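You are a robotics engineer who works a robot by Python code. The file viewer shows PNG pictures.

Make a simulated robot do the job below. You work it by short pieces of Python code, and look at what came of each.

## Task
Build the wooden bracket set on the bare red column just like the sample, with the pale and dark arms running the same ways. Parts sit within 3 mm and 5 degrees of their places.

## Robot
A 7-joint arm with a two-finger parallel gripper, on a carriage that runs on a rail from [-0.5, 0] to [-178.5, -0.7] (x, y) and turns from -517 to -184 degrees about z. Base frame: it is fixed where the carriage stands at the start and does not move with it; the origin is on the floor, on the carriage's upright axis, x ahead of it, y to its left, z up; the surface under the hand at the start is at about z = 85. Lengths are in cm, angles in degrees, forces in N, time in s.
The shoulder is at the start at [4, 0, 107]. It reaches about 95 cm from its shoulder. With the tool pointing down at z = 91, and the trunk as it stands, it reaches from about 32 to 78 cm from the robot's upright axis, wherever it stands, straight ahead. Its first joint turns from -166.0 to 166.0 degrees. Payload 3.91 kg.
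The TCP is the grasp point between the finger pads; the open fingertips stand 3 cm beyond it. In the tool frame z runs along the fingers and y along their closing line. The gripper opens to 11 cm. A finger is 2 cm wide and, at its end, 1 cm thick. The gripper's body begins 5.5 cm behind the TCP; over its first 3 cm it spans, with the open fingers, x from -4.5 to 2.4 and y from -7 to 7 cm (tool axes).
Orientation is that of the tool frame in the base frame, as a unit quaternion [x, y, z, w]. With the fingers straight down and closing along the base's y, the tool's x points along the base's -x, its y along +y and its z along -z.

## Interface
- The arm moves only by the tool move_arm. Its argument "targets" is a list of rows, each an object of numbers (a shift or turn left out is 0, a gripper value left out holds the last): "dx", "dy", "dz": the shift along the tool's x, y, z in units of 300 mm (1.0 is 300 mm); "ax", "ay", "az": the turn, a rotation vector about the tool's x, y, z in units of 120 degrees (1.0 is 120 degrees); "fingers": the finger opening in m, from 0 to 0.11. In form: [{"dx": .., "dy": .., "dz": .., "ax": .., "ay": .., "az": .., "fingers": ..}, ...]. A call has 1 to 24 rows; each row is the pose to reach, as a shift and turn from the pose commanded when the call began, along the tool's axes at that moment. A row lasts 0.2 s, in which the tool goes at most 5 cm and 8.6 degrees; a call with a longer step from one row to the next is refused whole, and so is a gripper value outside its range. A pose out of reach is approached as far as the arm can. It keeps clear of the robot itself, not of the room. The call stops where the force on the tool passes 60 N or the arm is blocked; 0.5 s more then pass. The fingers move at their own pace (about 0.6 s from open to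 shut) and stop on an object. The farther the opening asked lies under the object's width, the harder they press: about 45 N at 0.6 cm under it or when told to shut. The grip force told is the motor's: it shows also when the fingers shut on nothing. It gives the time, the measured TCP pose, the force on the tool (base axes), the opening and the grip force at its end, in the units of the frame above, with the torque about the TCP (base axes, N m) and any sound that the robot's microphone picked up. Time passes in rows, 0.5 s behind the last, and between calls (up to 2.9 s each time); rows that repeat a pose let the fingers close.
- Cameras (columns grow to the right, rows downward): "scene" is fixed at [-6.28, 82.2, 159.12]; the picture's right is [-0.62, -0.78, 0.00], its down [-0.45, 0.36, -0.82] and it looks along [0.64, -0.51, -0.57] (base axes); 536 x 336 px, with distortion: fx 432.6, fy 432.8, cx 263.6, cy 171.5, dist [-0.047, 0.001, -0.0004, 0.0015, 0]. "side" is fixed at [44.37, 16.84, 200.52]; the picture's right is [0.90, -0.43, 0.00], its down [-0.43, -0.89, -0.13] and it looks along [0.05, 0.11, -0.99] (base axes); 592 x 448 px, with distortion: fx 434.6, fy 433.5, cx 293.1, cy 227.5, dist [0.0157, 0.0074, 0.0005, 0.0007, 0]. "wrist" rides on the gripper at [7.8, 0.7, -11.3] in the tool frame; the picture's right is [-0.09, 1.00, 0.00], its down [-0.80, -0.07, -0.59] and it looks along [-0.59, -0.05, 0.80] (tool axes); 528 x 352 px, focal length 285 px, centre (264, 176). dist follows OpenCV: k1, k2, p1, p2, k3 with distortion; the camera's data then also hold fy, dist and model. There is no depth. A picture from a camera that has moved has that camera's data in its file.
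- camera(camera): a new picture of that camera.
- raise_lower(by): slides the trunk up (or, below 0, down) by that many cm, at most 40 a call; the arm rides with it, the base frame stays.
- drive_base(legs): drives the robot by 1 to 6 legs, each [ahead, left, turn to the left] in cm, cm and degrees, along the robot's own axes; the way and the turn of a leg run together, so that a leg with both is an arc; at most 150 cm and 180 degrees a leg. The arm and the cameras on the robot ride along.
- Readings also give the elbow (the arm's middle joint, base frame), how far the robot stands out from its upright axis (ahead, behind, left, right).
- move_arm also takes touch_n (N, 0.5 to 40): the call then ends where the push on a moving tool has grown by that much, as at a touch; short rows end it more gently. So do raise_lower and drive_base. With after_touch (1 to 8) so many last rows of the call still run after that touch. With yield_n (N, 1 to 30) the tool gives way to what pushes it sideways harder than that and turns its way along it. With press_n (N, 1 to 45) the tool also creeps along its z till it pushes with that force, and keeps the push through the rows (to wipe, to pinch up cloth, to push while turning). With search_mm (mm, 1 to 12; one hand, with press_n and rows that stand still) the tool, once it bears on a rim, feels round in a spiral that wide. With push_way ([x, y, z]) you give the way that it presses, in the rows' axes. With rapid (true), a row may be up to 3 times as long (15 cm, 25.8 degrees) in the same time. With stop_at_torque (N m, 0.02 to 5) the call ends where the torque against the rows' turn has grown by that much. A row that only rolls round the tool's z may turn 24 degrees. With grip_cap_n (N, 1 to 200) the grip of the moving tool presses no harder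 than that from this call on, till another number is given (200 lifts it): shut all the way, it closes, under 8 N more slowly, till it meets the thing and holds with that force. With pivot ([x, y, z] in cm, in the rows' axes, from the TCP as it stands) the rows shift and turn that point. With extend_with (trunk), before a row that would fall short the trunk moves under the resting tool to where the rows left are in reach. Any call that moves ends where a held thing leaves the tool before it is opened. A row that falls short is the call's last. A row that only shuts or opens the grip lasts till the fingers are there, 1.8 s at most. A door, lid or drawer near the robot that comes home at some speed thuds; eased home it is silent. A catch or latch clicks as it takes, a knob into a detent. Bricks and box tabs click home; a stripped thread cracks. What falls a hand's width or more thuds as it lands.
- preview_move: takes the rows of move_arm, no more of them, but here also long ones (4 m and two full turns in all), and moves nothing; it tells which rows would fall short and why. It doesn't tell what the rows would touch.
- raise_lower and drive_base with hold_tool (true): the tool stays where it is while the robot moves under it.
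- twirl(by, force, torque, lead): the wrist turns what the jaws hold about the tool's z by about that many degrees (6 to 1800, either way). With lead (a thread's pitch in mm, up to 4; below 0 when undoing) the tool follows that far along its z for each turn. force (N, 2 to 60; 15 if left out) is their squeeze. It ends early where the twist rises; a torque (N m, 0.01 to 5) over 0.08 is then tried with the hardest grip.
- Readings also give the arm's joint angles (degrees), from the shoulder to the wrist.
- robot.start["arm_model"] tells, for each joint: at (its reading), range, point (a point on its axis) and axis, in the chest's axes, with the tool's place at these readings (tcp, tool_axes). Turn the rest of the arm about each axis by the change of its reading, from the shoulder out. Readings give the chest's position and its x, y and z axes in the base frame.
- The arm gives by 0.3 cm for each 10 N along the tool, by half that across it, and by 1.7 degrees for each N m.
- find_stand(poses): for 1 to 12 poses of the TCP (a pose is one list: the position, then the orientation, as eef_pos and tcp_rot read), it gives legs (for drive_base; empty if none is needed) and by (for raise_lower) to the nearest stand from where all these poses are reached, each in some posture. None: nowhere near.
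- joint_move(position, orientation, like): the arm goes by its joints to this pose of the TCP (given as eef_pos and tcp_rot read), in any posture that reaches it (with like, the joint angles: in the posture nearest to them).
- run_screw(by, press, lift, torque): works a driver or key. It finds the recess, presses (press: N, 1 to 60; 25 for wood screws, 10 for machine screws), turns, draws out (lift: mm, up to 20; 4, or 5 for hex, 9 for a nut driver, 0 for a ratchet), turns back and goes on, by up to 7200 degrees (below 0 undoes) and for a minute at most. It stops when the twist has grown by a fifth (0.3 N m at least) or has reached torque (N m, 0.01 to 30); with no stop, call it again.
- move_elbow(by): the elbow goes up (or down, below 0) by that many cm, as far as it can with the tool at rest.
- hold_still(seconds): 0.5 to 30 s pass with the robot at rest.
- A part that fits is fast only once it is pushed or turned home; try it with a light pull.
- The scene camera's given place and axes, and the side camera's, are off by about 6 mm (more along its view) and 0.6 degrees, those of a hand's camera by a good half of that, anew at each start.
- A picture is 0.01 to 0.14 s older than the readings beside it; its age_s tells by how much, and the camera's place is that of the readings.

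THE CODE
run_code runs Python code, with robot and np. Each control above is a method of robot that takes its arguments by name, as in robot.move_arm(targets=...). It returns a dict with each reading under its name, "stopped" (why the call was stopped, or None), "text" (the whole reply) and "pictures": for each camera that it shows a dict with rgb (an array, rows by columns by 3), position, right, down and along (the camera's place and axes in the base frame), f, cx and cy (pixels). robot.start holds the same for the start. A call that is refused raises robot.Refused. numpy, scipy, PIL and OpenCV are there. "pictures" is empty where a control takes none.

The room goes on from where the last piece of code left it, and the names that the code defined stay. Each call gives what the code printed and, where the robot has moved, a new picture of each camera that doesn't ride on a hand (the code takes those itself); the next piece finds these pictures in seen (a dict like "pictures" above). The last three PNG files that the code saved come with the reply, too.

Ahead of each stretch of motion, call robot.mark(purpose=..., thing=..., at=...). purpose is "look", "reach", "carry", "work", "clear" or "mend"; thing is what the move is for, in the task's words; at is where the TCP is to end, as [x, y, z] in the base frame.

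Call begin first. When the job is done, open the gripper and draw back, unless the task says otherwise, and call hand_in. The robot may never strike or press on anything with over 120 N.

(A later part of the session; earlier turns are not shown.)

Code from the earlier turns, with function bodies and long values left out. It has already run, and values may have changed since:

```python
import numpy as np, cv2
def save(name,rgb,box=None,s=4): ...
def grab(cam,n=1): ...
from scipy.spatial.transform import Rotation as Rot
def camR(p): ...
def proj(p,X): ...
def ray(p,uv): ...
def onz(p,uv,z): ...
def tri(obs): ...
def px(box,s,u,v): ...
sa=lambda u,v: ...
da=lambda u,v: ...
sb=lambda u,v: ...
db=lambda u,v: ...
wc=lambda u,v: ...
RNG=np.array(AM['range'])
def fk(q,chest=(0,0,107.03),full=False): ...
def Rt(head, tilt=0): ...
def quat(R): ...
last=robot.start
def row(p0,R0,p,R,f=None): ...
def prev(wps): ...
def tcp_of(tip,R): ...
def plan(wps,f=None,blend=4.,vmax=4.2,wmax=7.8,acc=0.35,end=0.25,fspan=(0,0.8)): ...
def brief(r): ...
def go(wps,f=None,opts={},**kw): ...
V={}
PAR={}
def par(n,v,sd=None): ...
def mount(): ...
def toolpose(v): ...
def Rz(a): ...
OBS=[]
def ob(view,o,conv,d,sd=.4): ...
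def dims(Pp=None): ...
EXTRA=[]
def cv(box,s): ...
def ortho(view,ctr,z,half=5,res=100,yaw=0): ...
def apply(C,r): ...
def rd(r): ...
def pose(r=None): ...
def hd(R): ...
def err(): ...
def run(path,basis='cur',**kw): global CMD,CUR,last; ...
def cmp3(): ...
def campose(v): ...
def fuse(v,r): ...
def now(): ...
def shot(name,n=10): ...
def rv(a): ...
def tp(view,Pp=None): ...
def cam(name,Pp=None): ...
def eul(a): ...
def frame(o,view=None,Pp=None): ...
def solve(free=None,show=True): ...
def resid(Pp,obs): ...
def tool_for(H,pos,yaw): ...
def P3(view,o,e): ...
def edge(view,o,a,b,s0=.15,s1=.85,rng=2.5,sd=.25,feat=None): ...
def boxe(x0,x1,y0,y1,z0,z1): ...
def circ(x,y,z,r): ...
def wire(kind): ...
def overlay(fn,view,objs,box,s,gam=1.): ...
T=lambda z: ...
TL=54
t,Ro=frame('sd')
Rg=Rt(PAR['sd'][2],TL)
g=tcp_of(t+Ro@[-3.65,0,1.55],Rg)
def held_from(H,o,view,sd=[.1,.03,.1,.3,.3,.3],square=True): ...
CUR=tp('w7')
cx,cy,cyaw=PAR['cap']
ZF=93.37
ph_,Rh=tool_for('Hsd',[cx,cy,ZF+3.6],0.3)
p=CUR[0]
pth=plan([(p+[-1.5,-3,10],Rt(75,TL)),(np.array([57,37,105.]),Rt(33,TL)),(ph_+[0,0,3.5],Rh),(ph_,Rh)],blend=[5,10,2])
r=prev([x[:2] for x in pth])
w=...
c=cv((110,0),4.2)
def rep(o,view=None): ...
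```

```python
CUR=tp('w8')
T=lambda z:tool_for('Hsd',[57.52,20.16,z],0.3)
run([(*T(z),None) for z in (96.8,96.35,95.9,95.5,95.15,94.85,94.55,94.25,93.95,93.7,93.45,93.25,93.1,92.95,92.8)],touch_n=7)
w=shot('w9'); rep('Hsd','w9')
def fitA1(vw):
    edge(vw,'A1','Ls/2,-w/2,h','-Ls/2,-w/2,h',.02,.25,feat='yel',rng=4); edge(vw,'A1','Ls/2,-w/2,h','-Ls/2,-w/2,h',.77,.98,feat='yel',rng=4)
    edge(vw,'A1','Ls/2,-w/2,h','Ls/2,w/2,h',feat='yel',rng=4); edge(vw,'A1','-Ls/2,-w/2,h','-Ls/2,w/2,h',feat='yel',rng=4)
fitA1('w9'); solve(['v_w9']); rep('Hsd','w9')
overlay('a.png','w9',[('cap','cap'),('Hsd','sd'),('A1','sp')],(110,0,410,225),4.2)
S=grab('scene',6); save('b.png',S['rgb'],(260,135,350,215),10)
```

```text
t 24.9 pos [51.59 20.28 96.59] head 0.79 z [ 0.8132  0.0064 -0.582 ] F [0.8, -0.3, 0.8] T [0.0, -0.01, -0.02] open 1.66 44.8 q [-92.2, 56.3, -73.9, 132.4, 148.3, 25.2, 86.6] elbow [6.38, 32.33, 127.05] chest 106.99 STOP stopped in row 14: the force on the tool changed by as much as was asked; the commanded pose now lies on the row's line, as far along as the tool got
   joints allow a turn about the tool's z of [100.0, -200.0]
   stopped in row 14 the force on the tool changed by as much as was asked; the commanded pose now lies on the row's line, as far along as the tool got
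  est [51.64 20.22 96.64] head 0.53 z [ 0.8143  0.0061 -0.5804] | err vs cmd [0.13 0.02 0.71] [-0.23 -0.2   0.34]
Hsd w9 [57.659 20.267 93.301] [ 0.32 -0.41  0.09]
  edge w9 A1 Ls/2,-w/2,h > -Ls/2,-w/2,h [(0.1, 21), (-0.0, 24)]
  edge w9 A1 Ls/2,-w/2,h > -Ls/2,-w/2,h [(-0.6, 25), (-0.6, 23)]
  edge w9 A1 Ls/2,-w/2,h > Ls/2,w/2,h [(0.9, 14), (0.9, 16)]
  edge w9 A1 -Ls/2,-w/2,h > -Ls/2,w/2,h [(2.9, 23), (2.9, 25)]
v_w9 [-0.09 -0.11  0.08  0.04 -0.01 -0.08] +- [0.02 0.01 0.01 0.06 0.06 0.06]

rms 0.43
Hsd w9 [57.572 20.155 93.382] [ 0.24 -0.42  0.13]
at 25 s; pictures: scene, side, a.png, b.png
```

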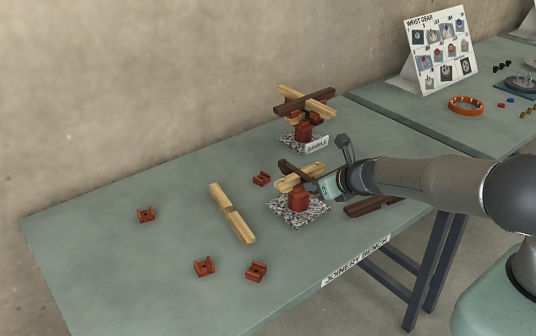

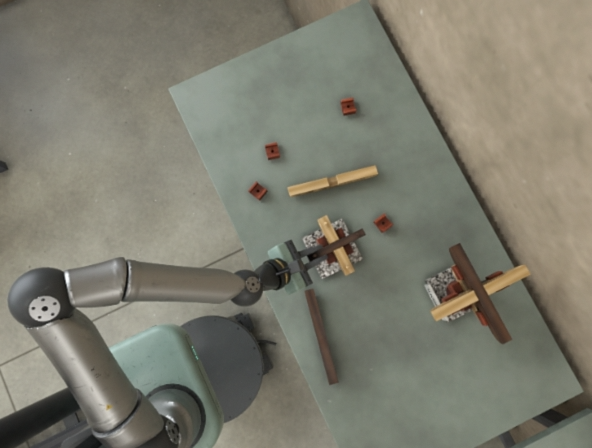

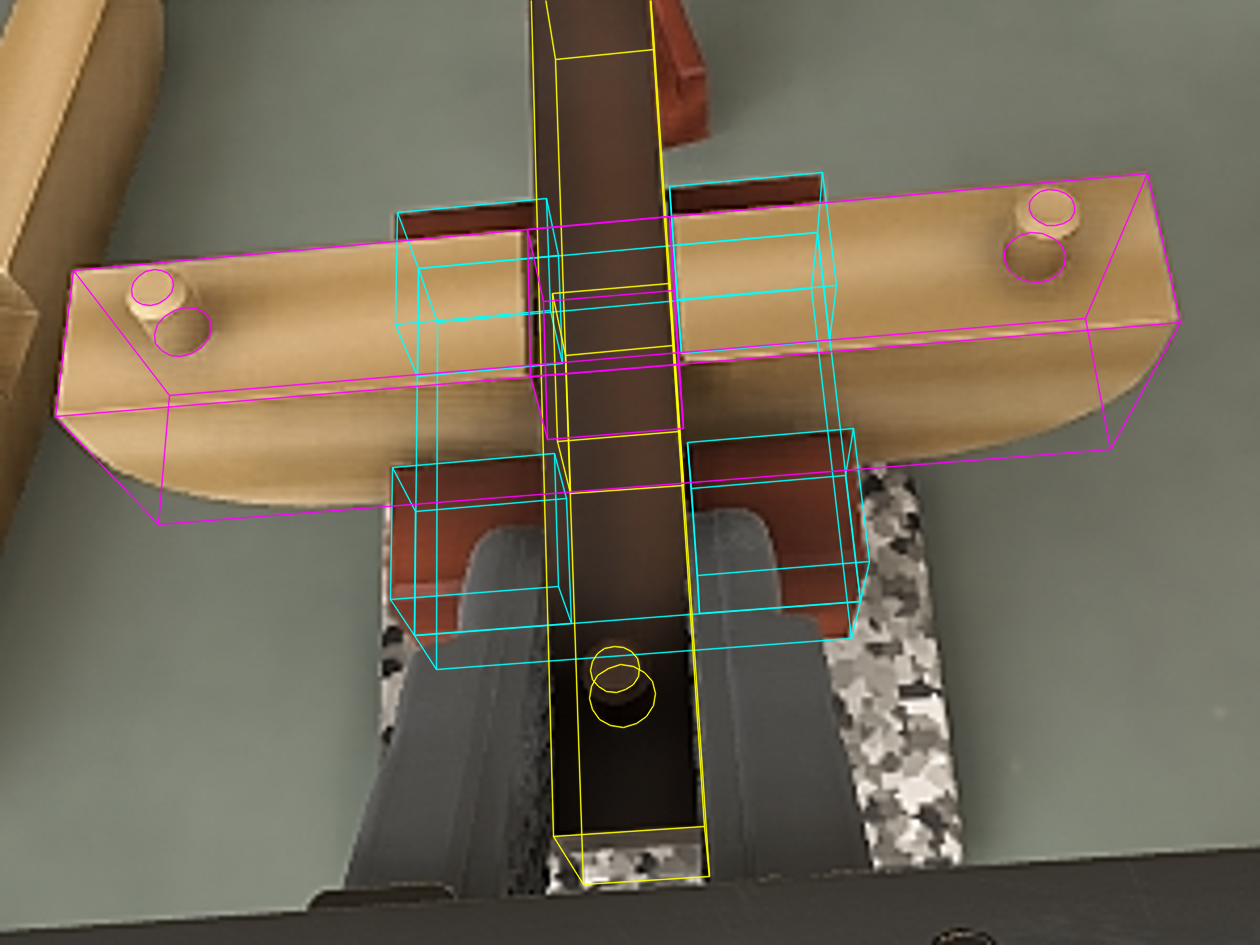

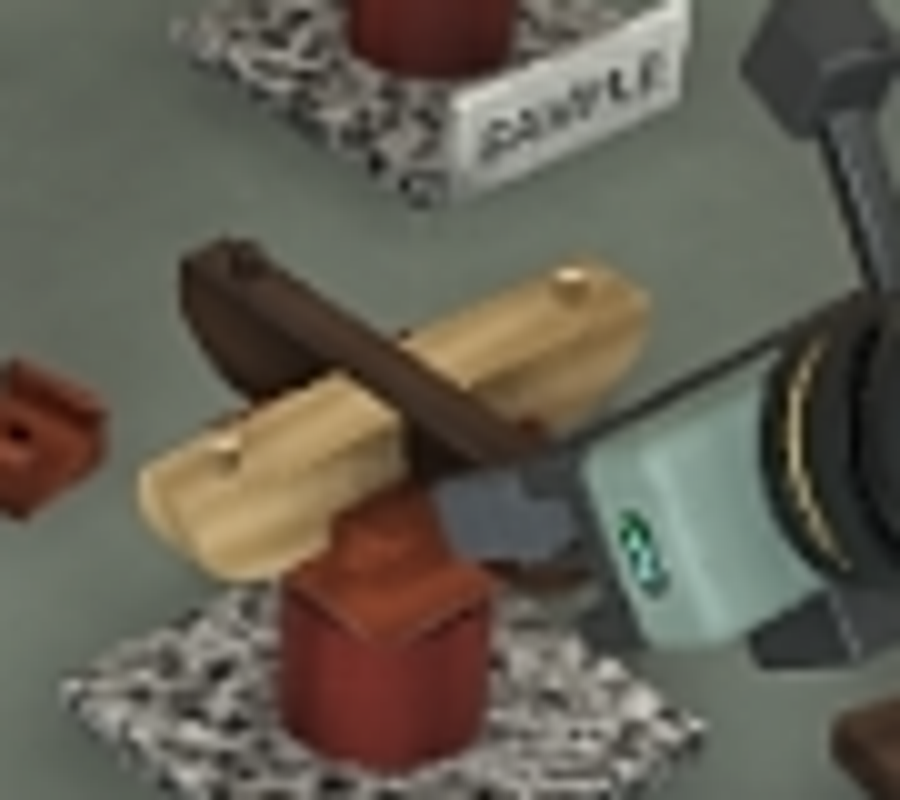

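```python
par('A2',[57.55,20.155,0.25,93.38],[.06,.05,.5,.05])
CUR=tp('w9'); CMD=CUR
p,R_=CUR
DG=np.degrees(np.arctan2(PAR['bl'][0],PAR['bw'][0])); print(DG)
t,Ro=frame('b2'); Rg=Rt(PAR['b2'][2]+DG,55); g=tcp_of(t+[0,0,1.6]+0.8*Rg[:,2],Rg); print(g,np.linalg.norm(g-20.5*Rg[:,2]-[4,0,107]))
r=prev([(p+[0,0,7],R_),(g+[-5,-7,14],Rt(22,55)),(g+[0,0,4.5],Rg),(g,Rg)])
if 'every row' in r['text']:
    robot.mark(purpose='clear',thing='short dark arm',at=(p+[0,0,7]).round(1).tolist())
    run([(p,R_,4.0)]+plan([(p+[0,0,7],R_)],acc=.4,end=.5))
    robot.mark(purpose='reach',thing='far small block',at=g.round(1).tolist())
    go([(g+[-5,-7,14],Rt(22,55)),(g+[0,0,4.5],Rg)],f=7.2,blend=7)
    w=shot('w10'); overlay('a.png','w10',[('b2','b')],(150,60,370,225),5.5); save('b.png',w['rgb'],(200,110,320,225),9)
```

```text
41.82269255615971
[77.17430602 52.48291648 87.65369942] 73.85172212977099
every row is in reach
t 26.4 pos [ 51.63  20.4  103.62] head 0.79 z [ 0.8132  0.0064 -0.582 ] F [-0.3, 0.3, 0.2] T [0.0, 0.02, 0.04] open 4.0 0.0 q [-96.5, 42.4, -78.8, 130.5, 138.5, 14.4, 85.2] elbow [4.72, 26.31, 134.65] chest 106.99 STOP None
   joints allow a turn about the tool's z of [110.0, -320.0]
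  est [ 51.7   20.36 103.61] head 0.53 z [ 0.8138  0.0055 -0.5811] | err vs cmd [ 0.15  0.24 -0.11] [-0.1   0.06  0.08]
14 rows
t 29.5 pos [77.09 52.28 92.09] head 27.68 z [ 0.7279  0.3754 -0.5738] F [-0.2, 0.0, -0.2] T [-0.04, -0.04, 0.01] open 7.22 0.1 q [-32.2, 78.3, 20.5, 30.9, 123.7, -22.7, 42.2] elbow [35.55, 21.36, 111.16] chest 106.99 STOP None
   joints allow a turn about the tool's z of [140.0, -220.0]
  est [77.16 52.25 92.12] head 27.38 z [ 0.7274  0.3753 -0.5744] | err vs cmd [ 0.08  0.02 -0.22] [-0.23  0.05 -0.13]
at 29 s; pictures: scene, side, a.png, b.png
```

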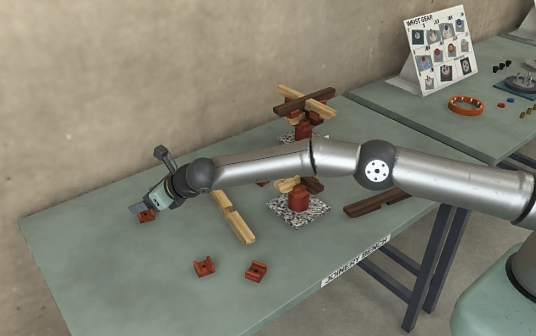

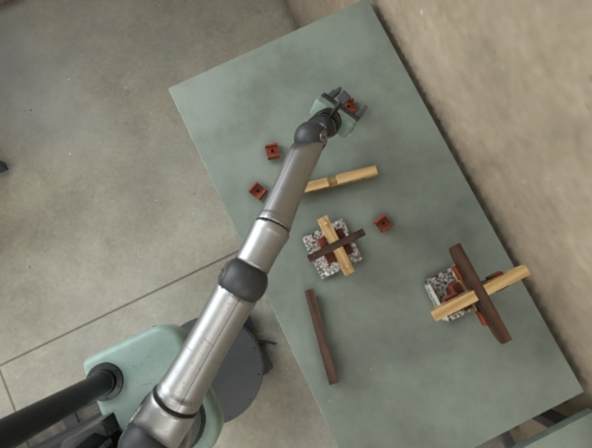

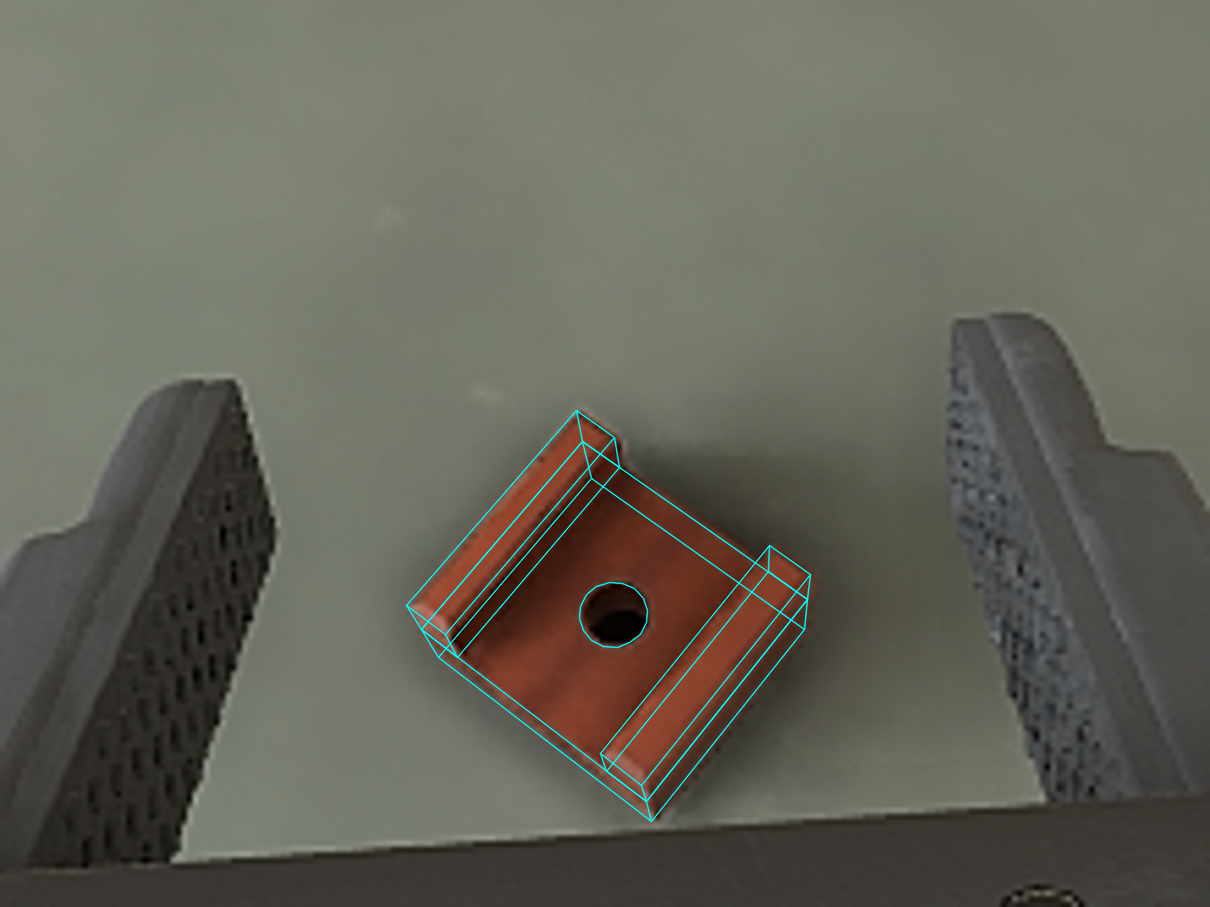

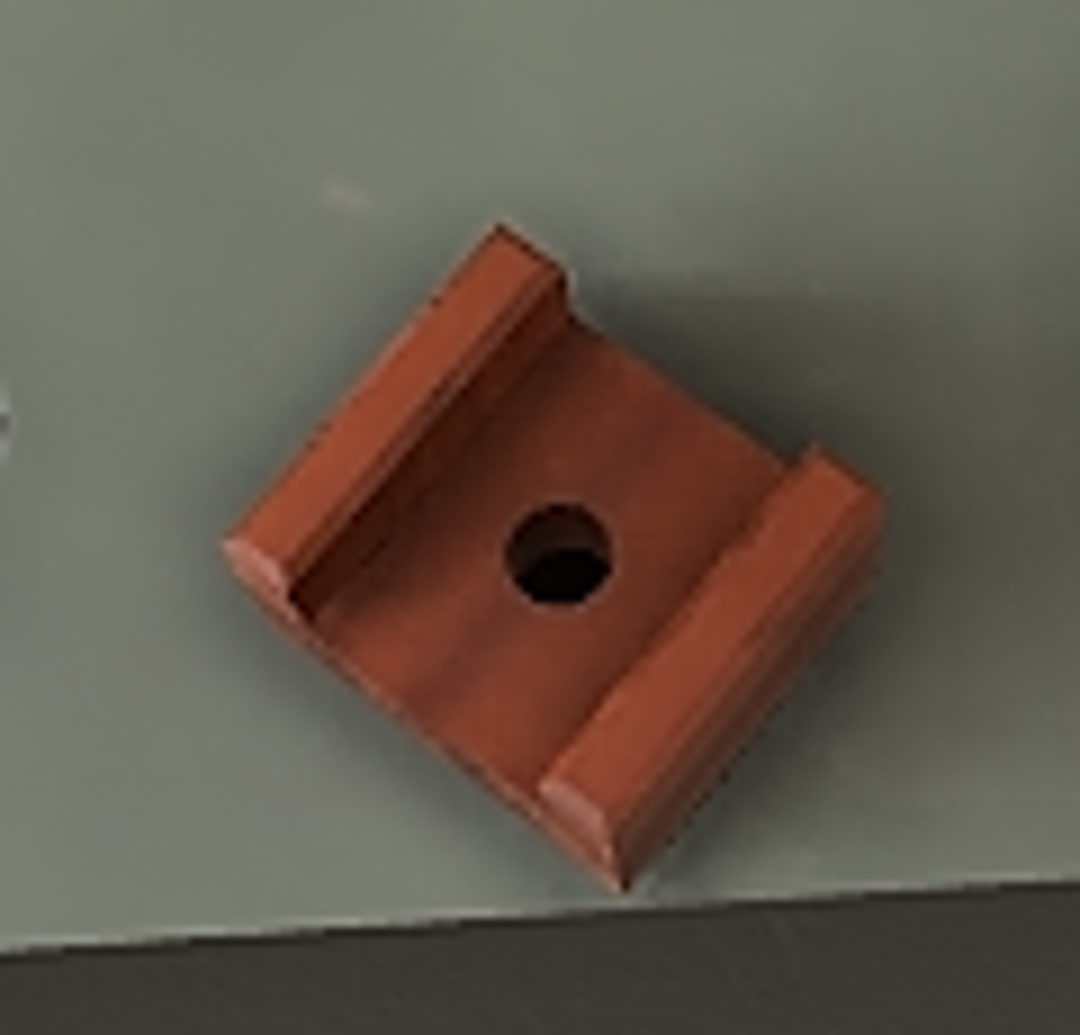

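```python
ob('w10','b2',cv((200,110),9),{'0,0,bf':(559,554),'bl/2,bw/2,bh':(499,220),'bl/2,-bw/2,bh':(886,489),'-bl/2,bw/2,bh':(221,543),'-bl/2,-bw/2,0':(626,894),'bl/2,-bc/2,bh':(817,441),'-bl/2,-bc/2,bh':(538,785),'bl/2,bc/2,bf':(571,313)})
solve(['b2','v_w10'])
CUR=tp('w10')
t,Ro=frame('b2'); Rg=Rt(PAR['b2'][2]+DG,55); g=tcp_of(t+[0,0,1.58]+0.8*Rg[:,2],Rg); print(g)
run(plan([(g,Rg)],f=6.6,vmax=2.5)+[(g,Rg,6.6),(g,Rg,0)],grip_cap_n=22)
w=shot('w11'); overlay('a.png','w11',[('b2','b')],(190,80,330,190),8); save('b.png',w['rgb'],(190,80,330,190),8)
```

```text
b2 [ 78.77  53.31 -14.11] +- [0.02 0.02 0.25]
v_w10 [-0.02  0.04 -0.02  0.01  0.01  0.  ] +- [0.02 0.02 0.04 0.06 0.06 0.06]

rms 0.35
[77.17891858 52.47157238 87.63369942]
t 31.9 pos [77.18 52.52 87.62] head 27.66 z [ 0.7191  0.3854 -0.5783] F [0.0, -0.5, 0.9] T [0.0, 0.02, -0.02] open 5.0 21.8 q [-32.7, 84.0, 21.7, 26.1, 123.1, -21.3, 41.0] elbow [35.25, 21.66, 107.42] chest 106.99 STOP None
   mean force [0.01, 0.0, -0.15]
   joints allow a turn about the tool's z of [140.0, -220.0]
  est [77.14 52.53 87.76] head 27.96 z [ 0.7201  0.3849 -0.5774] | err vs cmd [ 0.02  0.1  -0.11] [-0.15  0.4   0.12]
at 32 s; pictures: scene, side, a.png, b.png
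```

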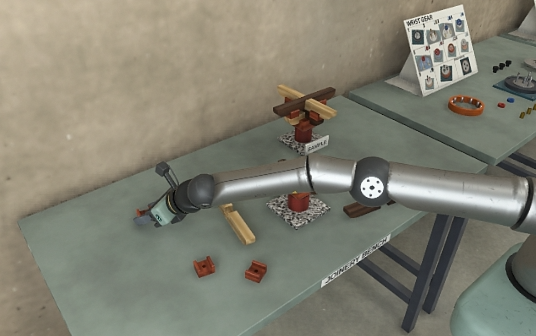

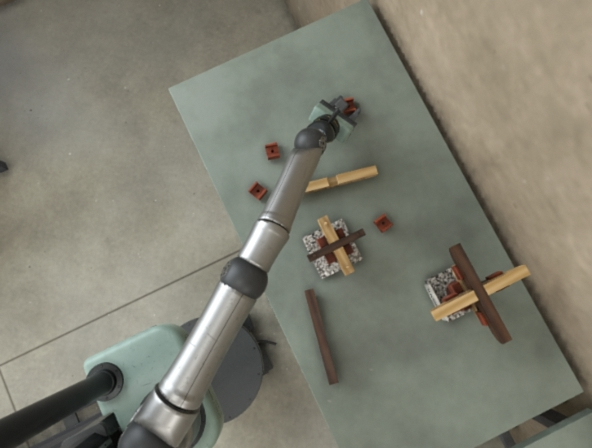

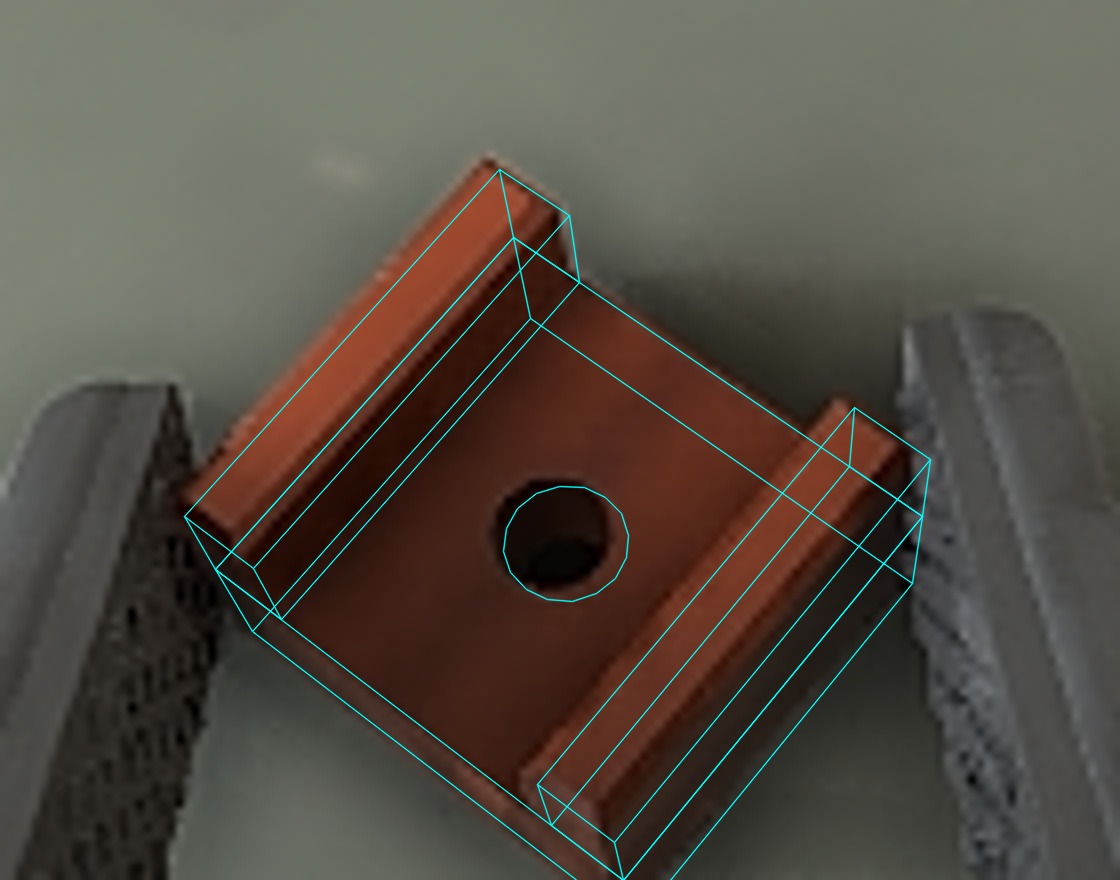

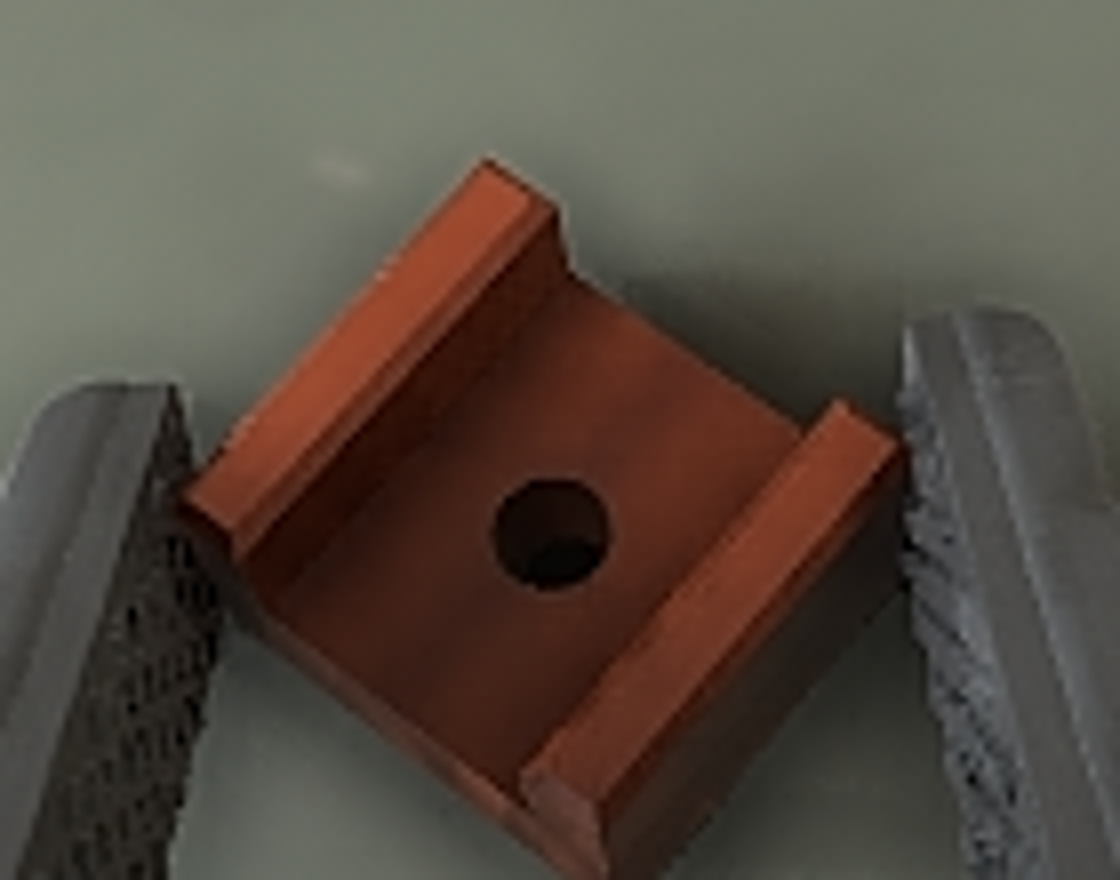

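```python
held_from('Hb2','b2','w11',[.08,.1,.08,1,1,1],square=False)
ob('w11','Hb2',cv((190,80),8),{'0,0,bf':(551,534),'bl/2,bw/2,bh':(487,152),'bl/2,-bw/2,bh':(912,447),'-bl/2,bw/2,bh':(173,497),'bl/2,-bc/2,bh':(840,394),'-bl/2,-bc/2,bh':(518,772),'bl/2,bc/2,bf':(570,274),'bl/2,bc/2,bh':(559,203)})
EXTRA.append(lambda Pp:np.r_[(frame('Hb2','w11',Pp)[0][2]-Pp['zt'][0])/.03,frame('Hb2','w11',Pp)[1][2,:2]/.004])
solve(['Hb2']); rep('Hb2','w11')
def ik_path(path,q=None):
    q=np.array(q if q is not None else last['joint angles'],float); out=[]
    for x in path:
        for it in range(40):
            p,R=fk(q); e=np.r_[(x[0]-p)/30,Rot.from_matrix(x[1]@R.T).as_rotvec()]
            if np.linalg.norm(e)<1e-3: break
            J=np.zeros((6,7))
            for i in range(7):
                d=q.copy(); d[i]+=.05; p2,R2=fk(d); J[:,i]=np.r_[(p2-p)/30,Rot.from_matrix(R2@R.T).as_rotvec()]/np.radians(.05)
            dq=np.degrees(J.T@np.linalg.solve(J@J.T+1e-3*np.eye(6),e)); dq*=min(1,3/np.abs(dq).max()); q=np.clip(q+dq,RNG[:,0],RNG[:,1])
        out.append(q.copy())
    return np.array(out)
def peg(A,s): return P3(None,A,'%d*po,0,h'%s)
CUR=tp('w11'); p=CUR[0]
ph_,Rh=tool_for('Hb2',peg('A2',-1)+[0,0,2.2],0.25); print(ph_,hd(Rh))
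pth=plan([(p+[-3,-3,11],Rt(32,55)),(ph_+[2,3,4],Rh),(ph_,Rh)],blend=[6,3]); print(len(pth))
print(ik_path(pth).round(0))
r=prev([x[:2] for x in pth]+[(ph_+[0,0,5],Rh),([62,22,106],Rt(90)),([72.7,20.3,95],Rt(192))])
```

```text
in hand [-1.38  0.09  3.19] [-57.26  37.2  -43.54]
Hb2 [ -1.31  -0.01   3.28 -57.74  36.82 -43.87] +- [0.02 0.01 0.03 0.26 0.24 0.27]

rms 0.75
Hb2 w11 [78.824 53.444 84.799] [-14.64  -0.01  -0.04]
[ 50.36939024  18.807985   101.58245628] 42.85712118936012
15
[[-32.  80.  20.  32. 122. -20.  44.]
 [-31.  74.  17.  41. 121. -17.  48.]
 [-30.  66.  16.  51. 120. -15.  50.]
 [-29.  58.  13.  62. 119. -10.  54.]
 [-32.  50.   4.  74. 118.  -3.  60.]
 [-38.  44.  -8.  84. 121.   6.  62.]
 [-41.  39. -14.  93. 125.  13.  58.]
 [-42.  35. -18. 101. 127.  17.  55.]
 [-42.  30. -20. 109. 127.  21.  52.]
 [-41.  25. -21. 115. 125.  24.  49.]
 [-40.  20. -22. 121. 123.  27.  48.]
 [-38.  16. -23. 127. 119.  29.  47.]
 [-37.  15. -25. 131. 120.  33.  42.]
 [-37.  16. -26. 134. 123.  36.  38.]
 [-36.  17. -26. 135. 124.  37.  37.]]
every row is in reach
at 32 s; pictures: scene, side
```

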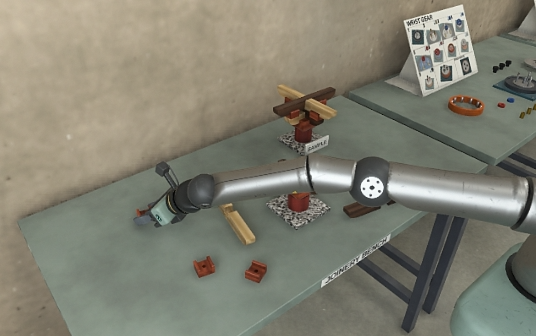

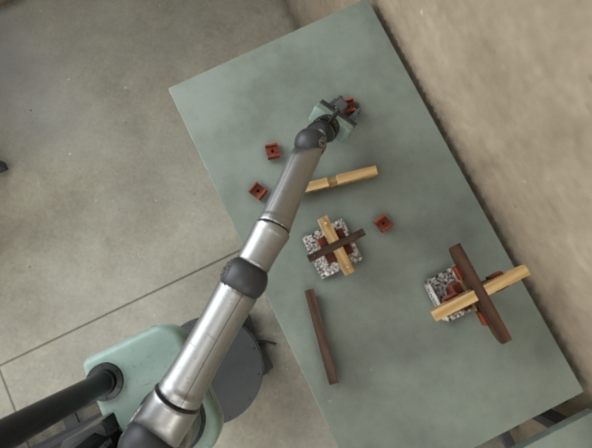

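```python
robot.mark(purpose='carry',thing='small block',at=(ph_-[0,0,2.2]).round(1).tolist())
run(pth,basis='cmd')
w=shot('w12'); overlay('a.png','w12',[('Hb2','b'),('A2','sd'),('A1','sp')],(150,0,450,225),4.2); save('b.png',255*(w['rgb']/255)**.8,(150,0,450,225),4.2)
```

```text
t 35.2 pos [ 50.28  18.85 101.43] head 42.09 z [ 0.5922  0.5571 -0.5822] F [0.4, 0.0, -0.4] T [0.0, -0.01, 0.02] open 5.0 21.9 q [-31.9, 16.4, -21.4, 134.6, 124.2, 36.0, 35.9] elbow [16.57, 6.08, 142.49] chest 107.06 STOP None
   joints allow a turn about the tool's z of [140.0, -270.0]
  est [ 50.41  18.93 101.44] head 42.82 z [ 0.5934  0.5565 -0.5816] | err vs cmd [ 0.04  0.13 -0.14] [-0.05  0.38 -0.04]
at 35 s; pictures: scene, side, a.png, b.png
```

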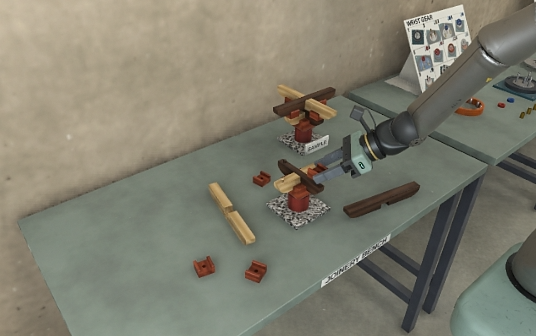

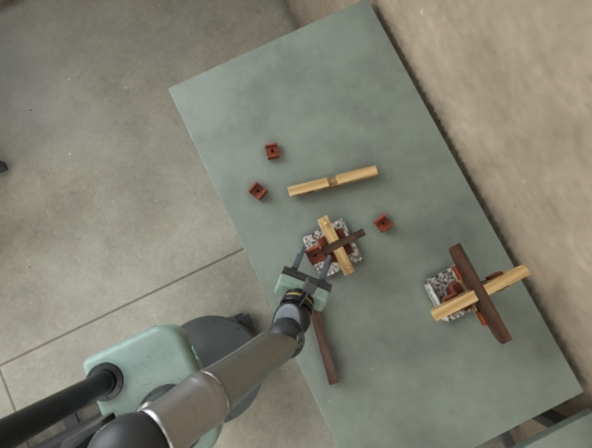

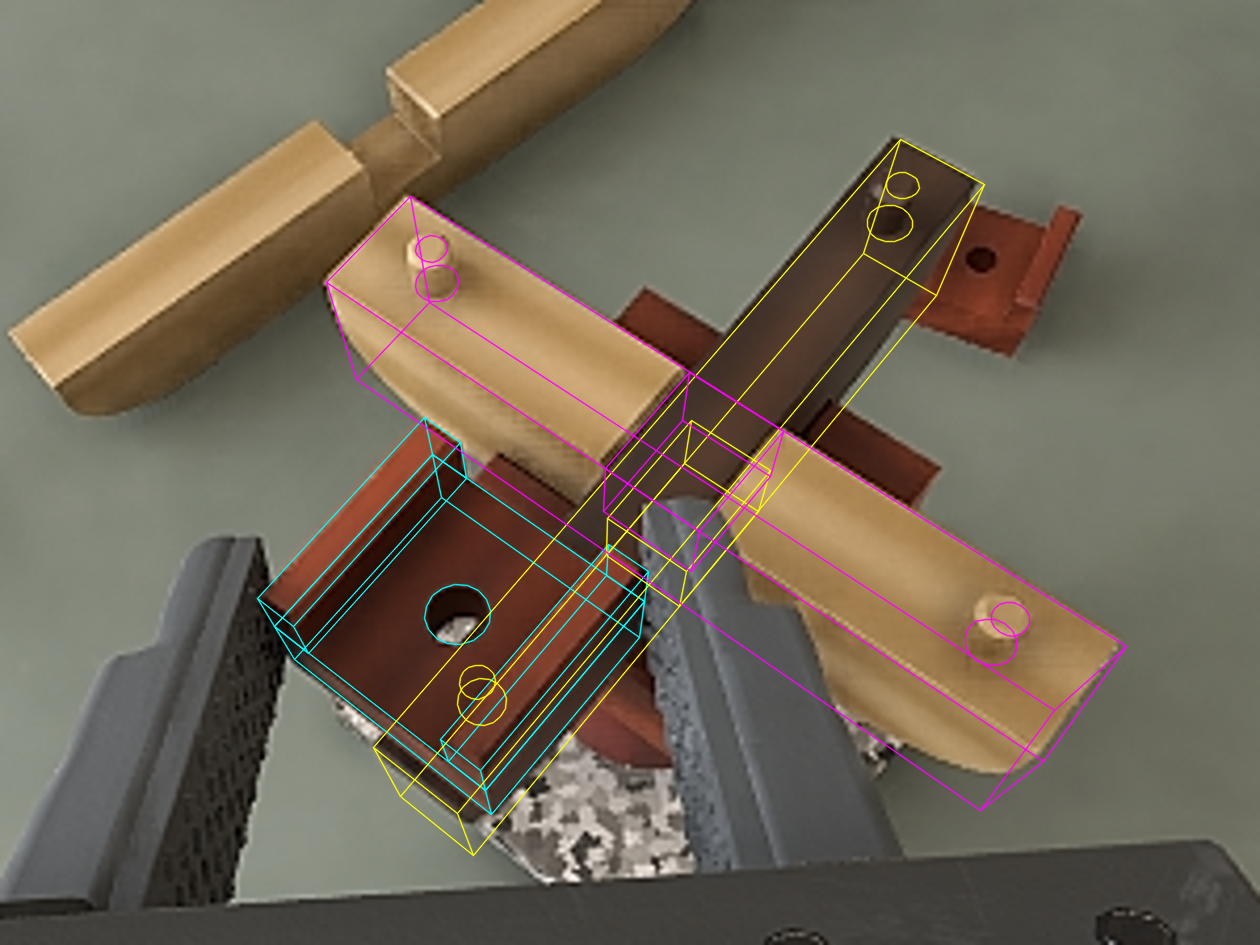

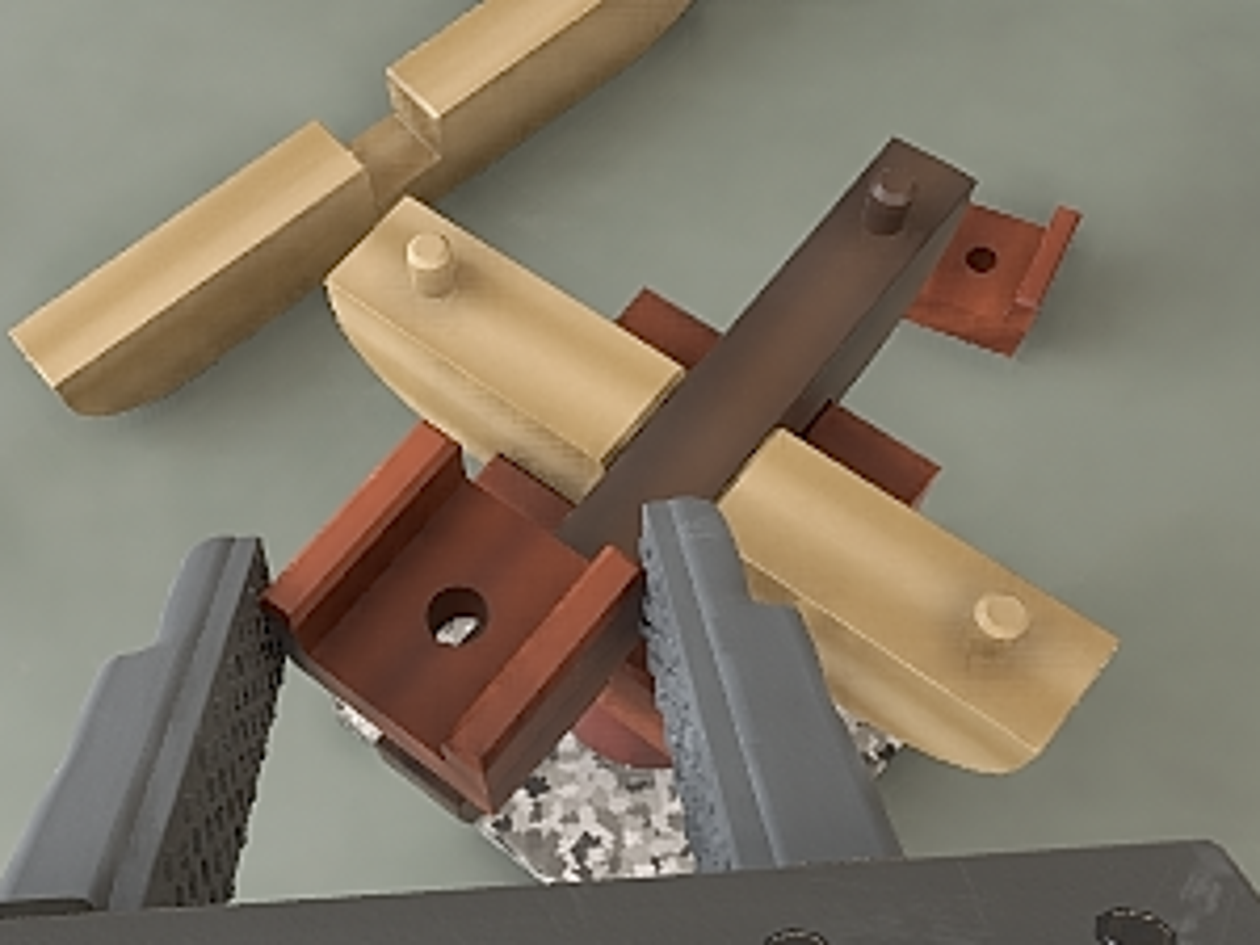

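```python
c=cv((150,0),4.2)
par('A1b',PAR['A1'].copy(),[.04,.04,.3,.02])
ob('w12','A1b',c,{'Ls/2,-w/2,h':(406,195),'Ls/2,w/2,h':(324,282),'-Ls/2,-w/2,h':(1120,641),'-Ls/2,w/2,h':(1039,757),'po,0,h+ph':(428,247),'-po,0,h+ph':(1003,613),'nw/2,-w/2,h':(684,371),'-nw/2,-w/2,h':(778,427)})
ob('w12','A2',c,{'Ls/2,wd/2,h':(893,135),'Ls/2,-wd/2,h':(978,180),'po,0,h+ph':(895,182),'-Ls/2,wd/2,h':(373,747),'-Ls/2,-wd/2,h':(458,811)},.5)
ob('w12','cap',c,{'cs_/2,cs_/2,ct':(646,286),'cs_/2,-cs_/2,ct':(943,465),'-cc/2,cs_/2,ct':(499,452)})
ob('w12','b1',c,{'0,0,bf':(981,259),'-bl/2,-bw/2,0':(1013,358),'bl/2,-bw/2,bh':(1083,213)})
ob('w12','lp',c,{'-Ll/2,w/2,h':(8,333),'-Ll/2,-w/2,h':(54,388),'-nl/2,w/2,h':(315,120),'-nl/2,-w/2,h':(365,169),'nl/2,w/2,h':(388,70),'nl/2,-w/2,h':(438,118),'nl/2,-w/2,h/2':(441,156)})
solve(show=['cw','cap','A1b','A2','Hb2','v_w12','lp','b1'])
rep('Hb2','w12'); print(peg('A2',-1))
A=np.concatenate([255*(V[k]['rgb'][90:200,205:315]/255)**.7 for k in ('w11','w12')],1); save('a.png',A,None,7)
overlay('b.png','w12',[('Hb2','b'),('A2','sd')],(205,90,315,205),9,.7)
```

```text
cw [ 0.25 -0.02 -0.31 -0.03  0.1   0.12] +- [0.02 0.03 0.04 0.07 0.06 0.06]
lp [ 65.44  36.14 -11.31] +- [0.04 0.04 0.15]
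b1 [72.63 20.33 12.06] +- [0.03 0.02 0.21]
cap [57.52 20.17  0.33] +- [0.02 0.02 0.1 ]
A2 [57.56 20.16  0.57 93.4 ] +- [0.03 0.03 0.15 0.04]
Hb2 [ -1.29   0.     3.22 -57.8   36.78 -43.89] +- [0.03 0.02 0.05 0.27 0.25 0.28]
v_w12 [-0.   -0.05 -0.01 -0.01  0.03 -0.09] +- [0.02 0.03 0.03 0.05 0.05 0.06]
A1b [57.53 20.2  90.17 93.38] +- [0.02 0.02 0.13 0.02]
zt 84.87(0.03), w 2.39(0.01), h 3.01(0.03), Ls 14.93(0.03), Ll 23.97(0.04), nw 1.97(0.02), po 5.78(0.01), ph 0.91(0.02), bl 3.38(0.01), bw 3.77(0.01), bf 1.21(0.03), bh 2.14(0.02), bc 2.49(0.02), cs_ 6.77(0.02), cc 2.52(0.05), ct 9.79(0.03), cf 8.50(1.00), fz 2.93(0.04), fw 0.91(0.01), cx_ 1.95(0.03), cb 7.04(0.04), wd 1.77(0.01), nl 2.60(0.04)
rms 0.64
  out ('w1', 'tool', 'fw,3,fz') [-1.9  0.1]
  out ('w0', 'sp', 'Ls/2,w/2,h') [1.7 0.9]
  out ('w6', 'sd', '(Ls/2)*0.2650+(-Ls/2)*0.7350,-wd/2,h') [-0.9  0. ]
Hb2 w12 [51.769 20.17  98.514] [ 0.06  0.41 -0.04]
[51.77834429 20.098454   96.41316261]
at 35 s; pictures: a.png, b.png
```

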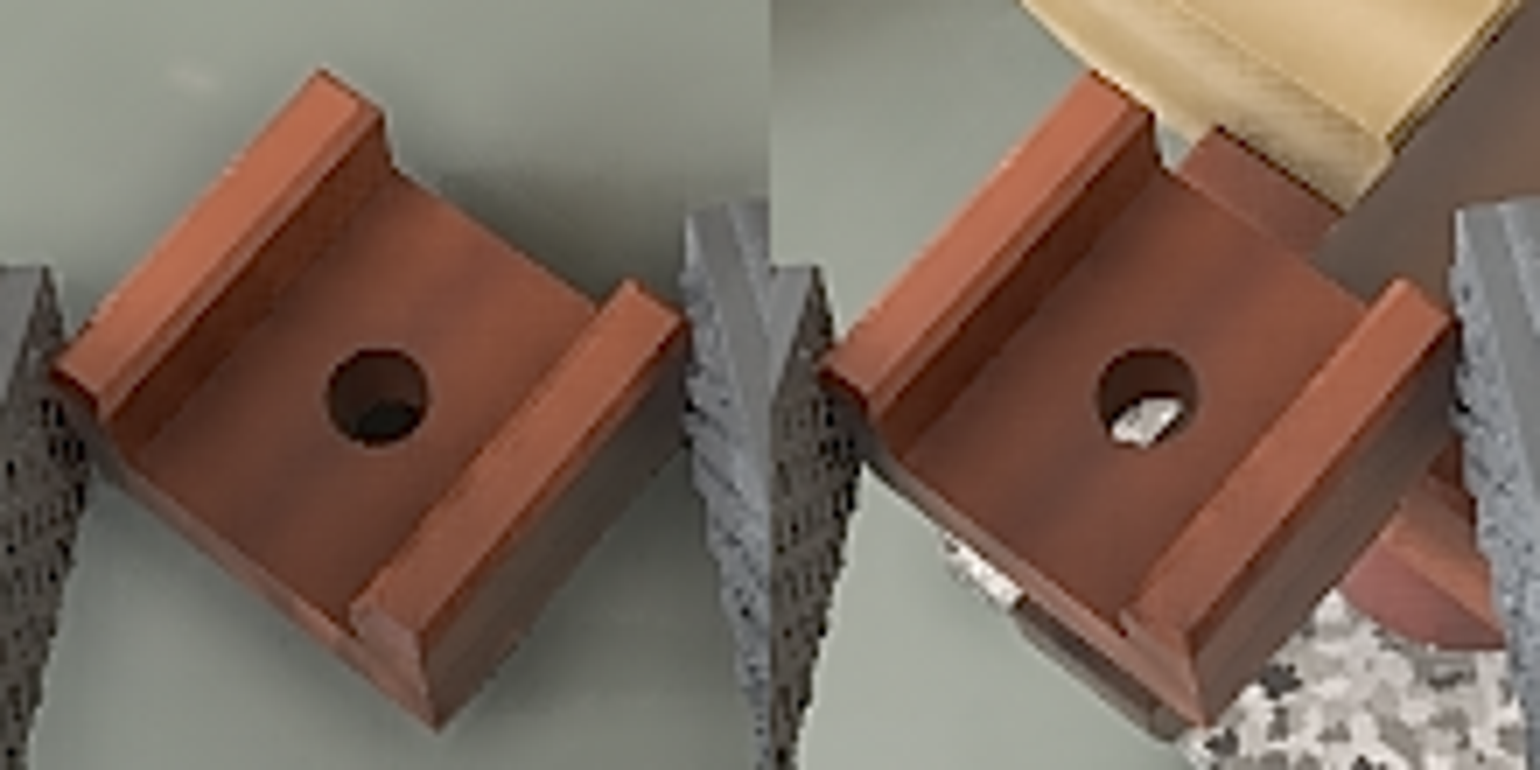

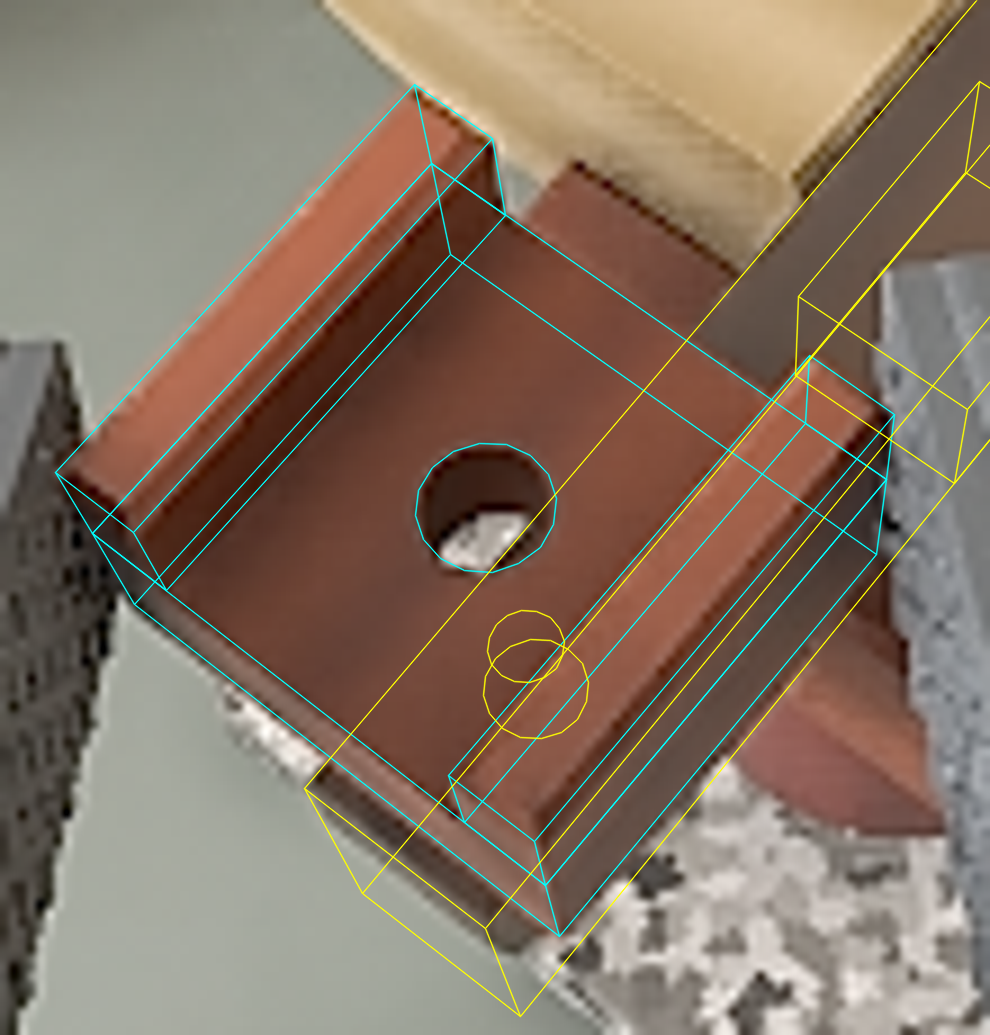

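```python
CUR=tp('w12'); pg=peg('A2',-1)
T=lambda z:tool_for('Hb2',pg+[0,0,z],0.5)
run([(*T(z),None) for z in (1.75,1.4,1.1,.85,.6,.35,.1,-.1,-.25,-.4,-.55)],touch_n=6)
w=shot('w13'); rep('Hb2','w13')
def fitA1(vw,A='A1b',sides=(-1,)):
    for s in sides:
        edge(vw,A,'Ls/2,%d*w/2,h'%s,'-Ls/2,%d*w/2,h'%s,.02,.22,feat='yel',rng=3.5); edge(vw,A,'Ls/2,%d*w/2,h'%s,'-Ls/2,%d*w/2,h'%s,.78,.98,feat='yel',rng=3.5)
    edge(vw,A,'-Ls/2,-w/2,h','-Ls/2,w/2,h',feat='yel',rng=3.5)
fitA1('w13'); edge('w13','A2','Ls/2,wd/2,h','3.5,wd/2,h',rng=3.5); edge('w13','A2','Ls/2,wd/2,h','Ls/2,-wd/2,h',rng=3.5)
solve(['v_w13']); rep('Hb2','w13')
overlay('a.png','w13',[('Hb2','b'),('A2','sd'),('A1b','sp')],(150,0,450,225),4.2,.8)
save('b.png',255*(w['rgb']/255)**.7,(205,90,315,205),8)
```

```text
t 37.7 pos [50.23 19.01 99.05] head 43.29 z [ 0.5979  0.5632 -0.5704] F [-0.4, 1.1, 4.3] T [0.1, -0.1, 0.04] open 5.0 21.5 q [-31.8, 20.5, -21.8, 135.5, 129.1, 40.7, 30.0] elbow [18.76, 7.49, 141.55] chest 107.06 STOP None
   joints allow a turn about the tool's z of [190.0, -280.0]
  est [50.35 18.99 99.11] head 43.36 z [ 0.5976  0.5638 -0.5701] | err vs cmd [-0.04  0.26  0.19] [ 0.08 -0.15  0.06]
Hb2 w13 [51.738 20.302 96.215] [ 0.69 -0.56  0.13]
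  edge w13 A1b Ls/2,-1*w/2,h > -Ls/2,-1*w/2,h [(0.5, 14), (0.3, 22)]
  edge w13 A1b Ls/2,-1*w/2,h > -Ls/2,-1*w/2,h [(-0.3, 24), (-0.4, 23)]
  edge w13 A1b -Ls/2,-w/2,h > -Ls/2,w/2,h [(2.7, 23), (2.7, 23)]
  edge w13 A2 Ls/2,wd/2,h > 3.5,wd/2,h [(3.5, 90), (3.5, 88)]
  edge w13 A2 Ls/2,wd/2,h > Ls/2,-wd/2,h [(-0.4, 78), (-0.5, 83)]
v_w13 [ 0.01 -0.14 -0.02  0.03  0.04 -0.1 ] +- [0.02 0.01 0.03 0.06 0.06 0.07]

rms 0.58
Hb2 w13 [51.752 20.166 96.191] [ 0.59 -0.53  0.16]
at 38 s; pictures: scene, side, a.png, b.png
```

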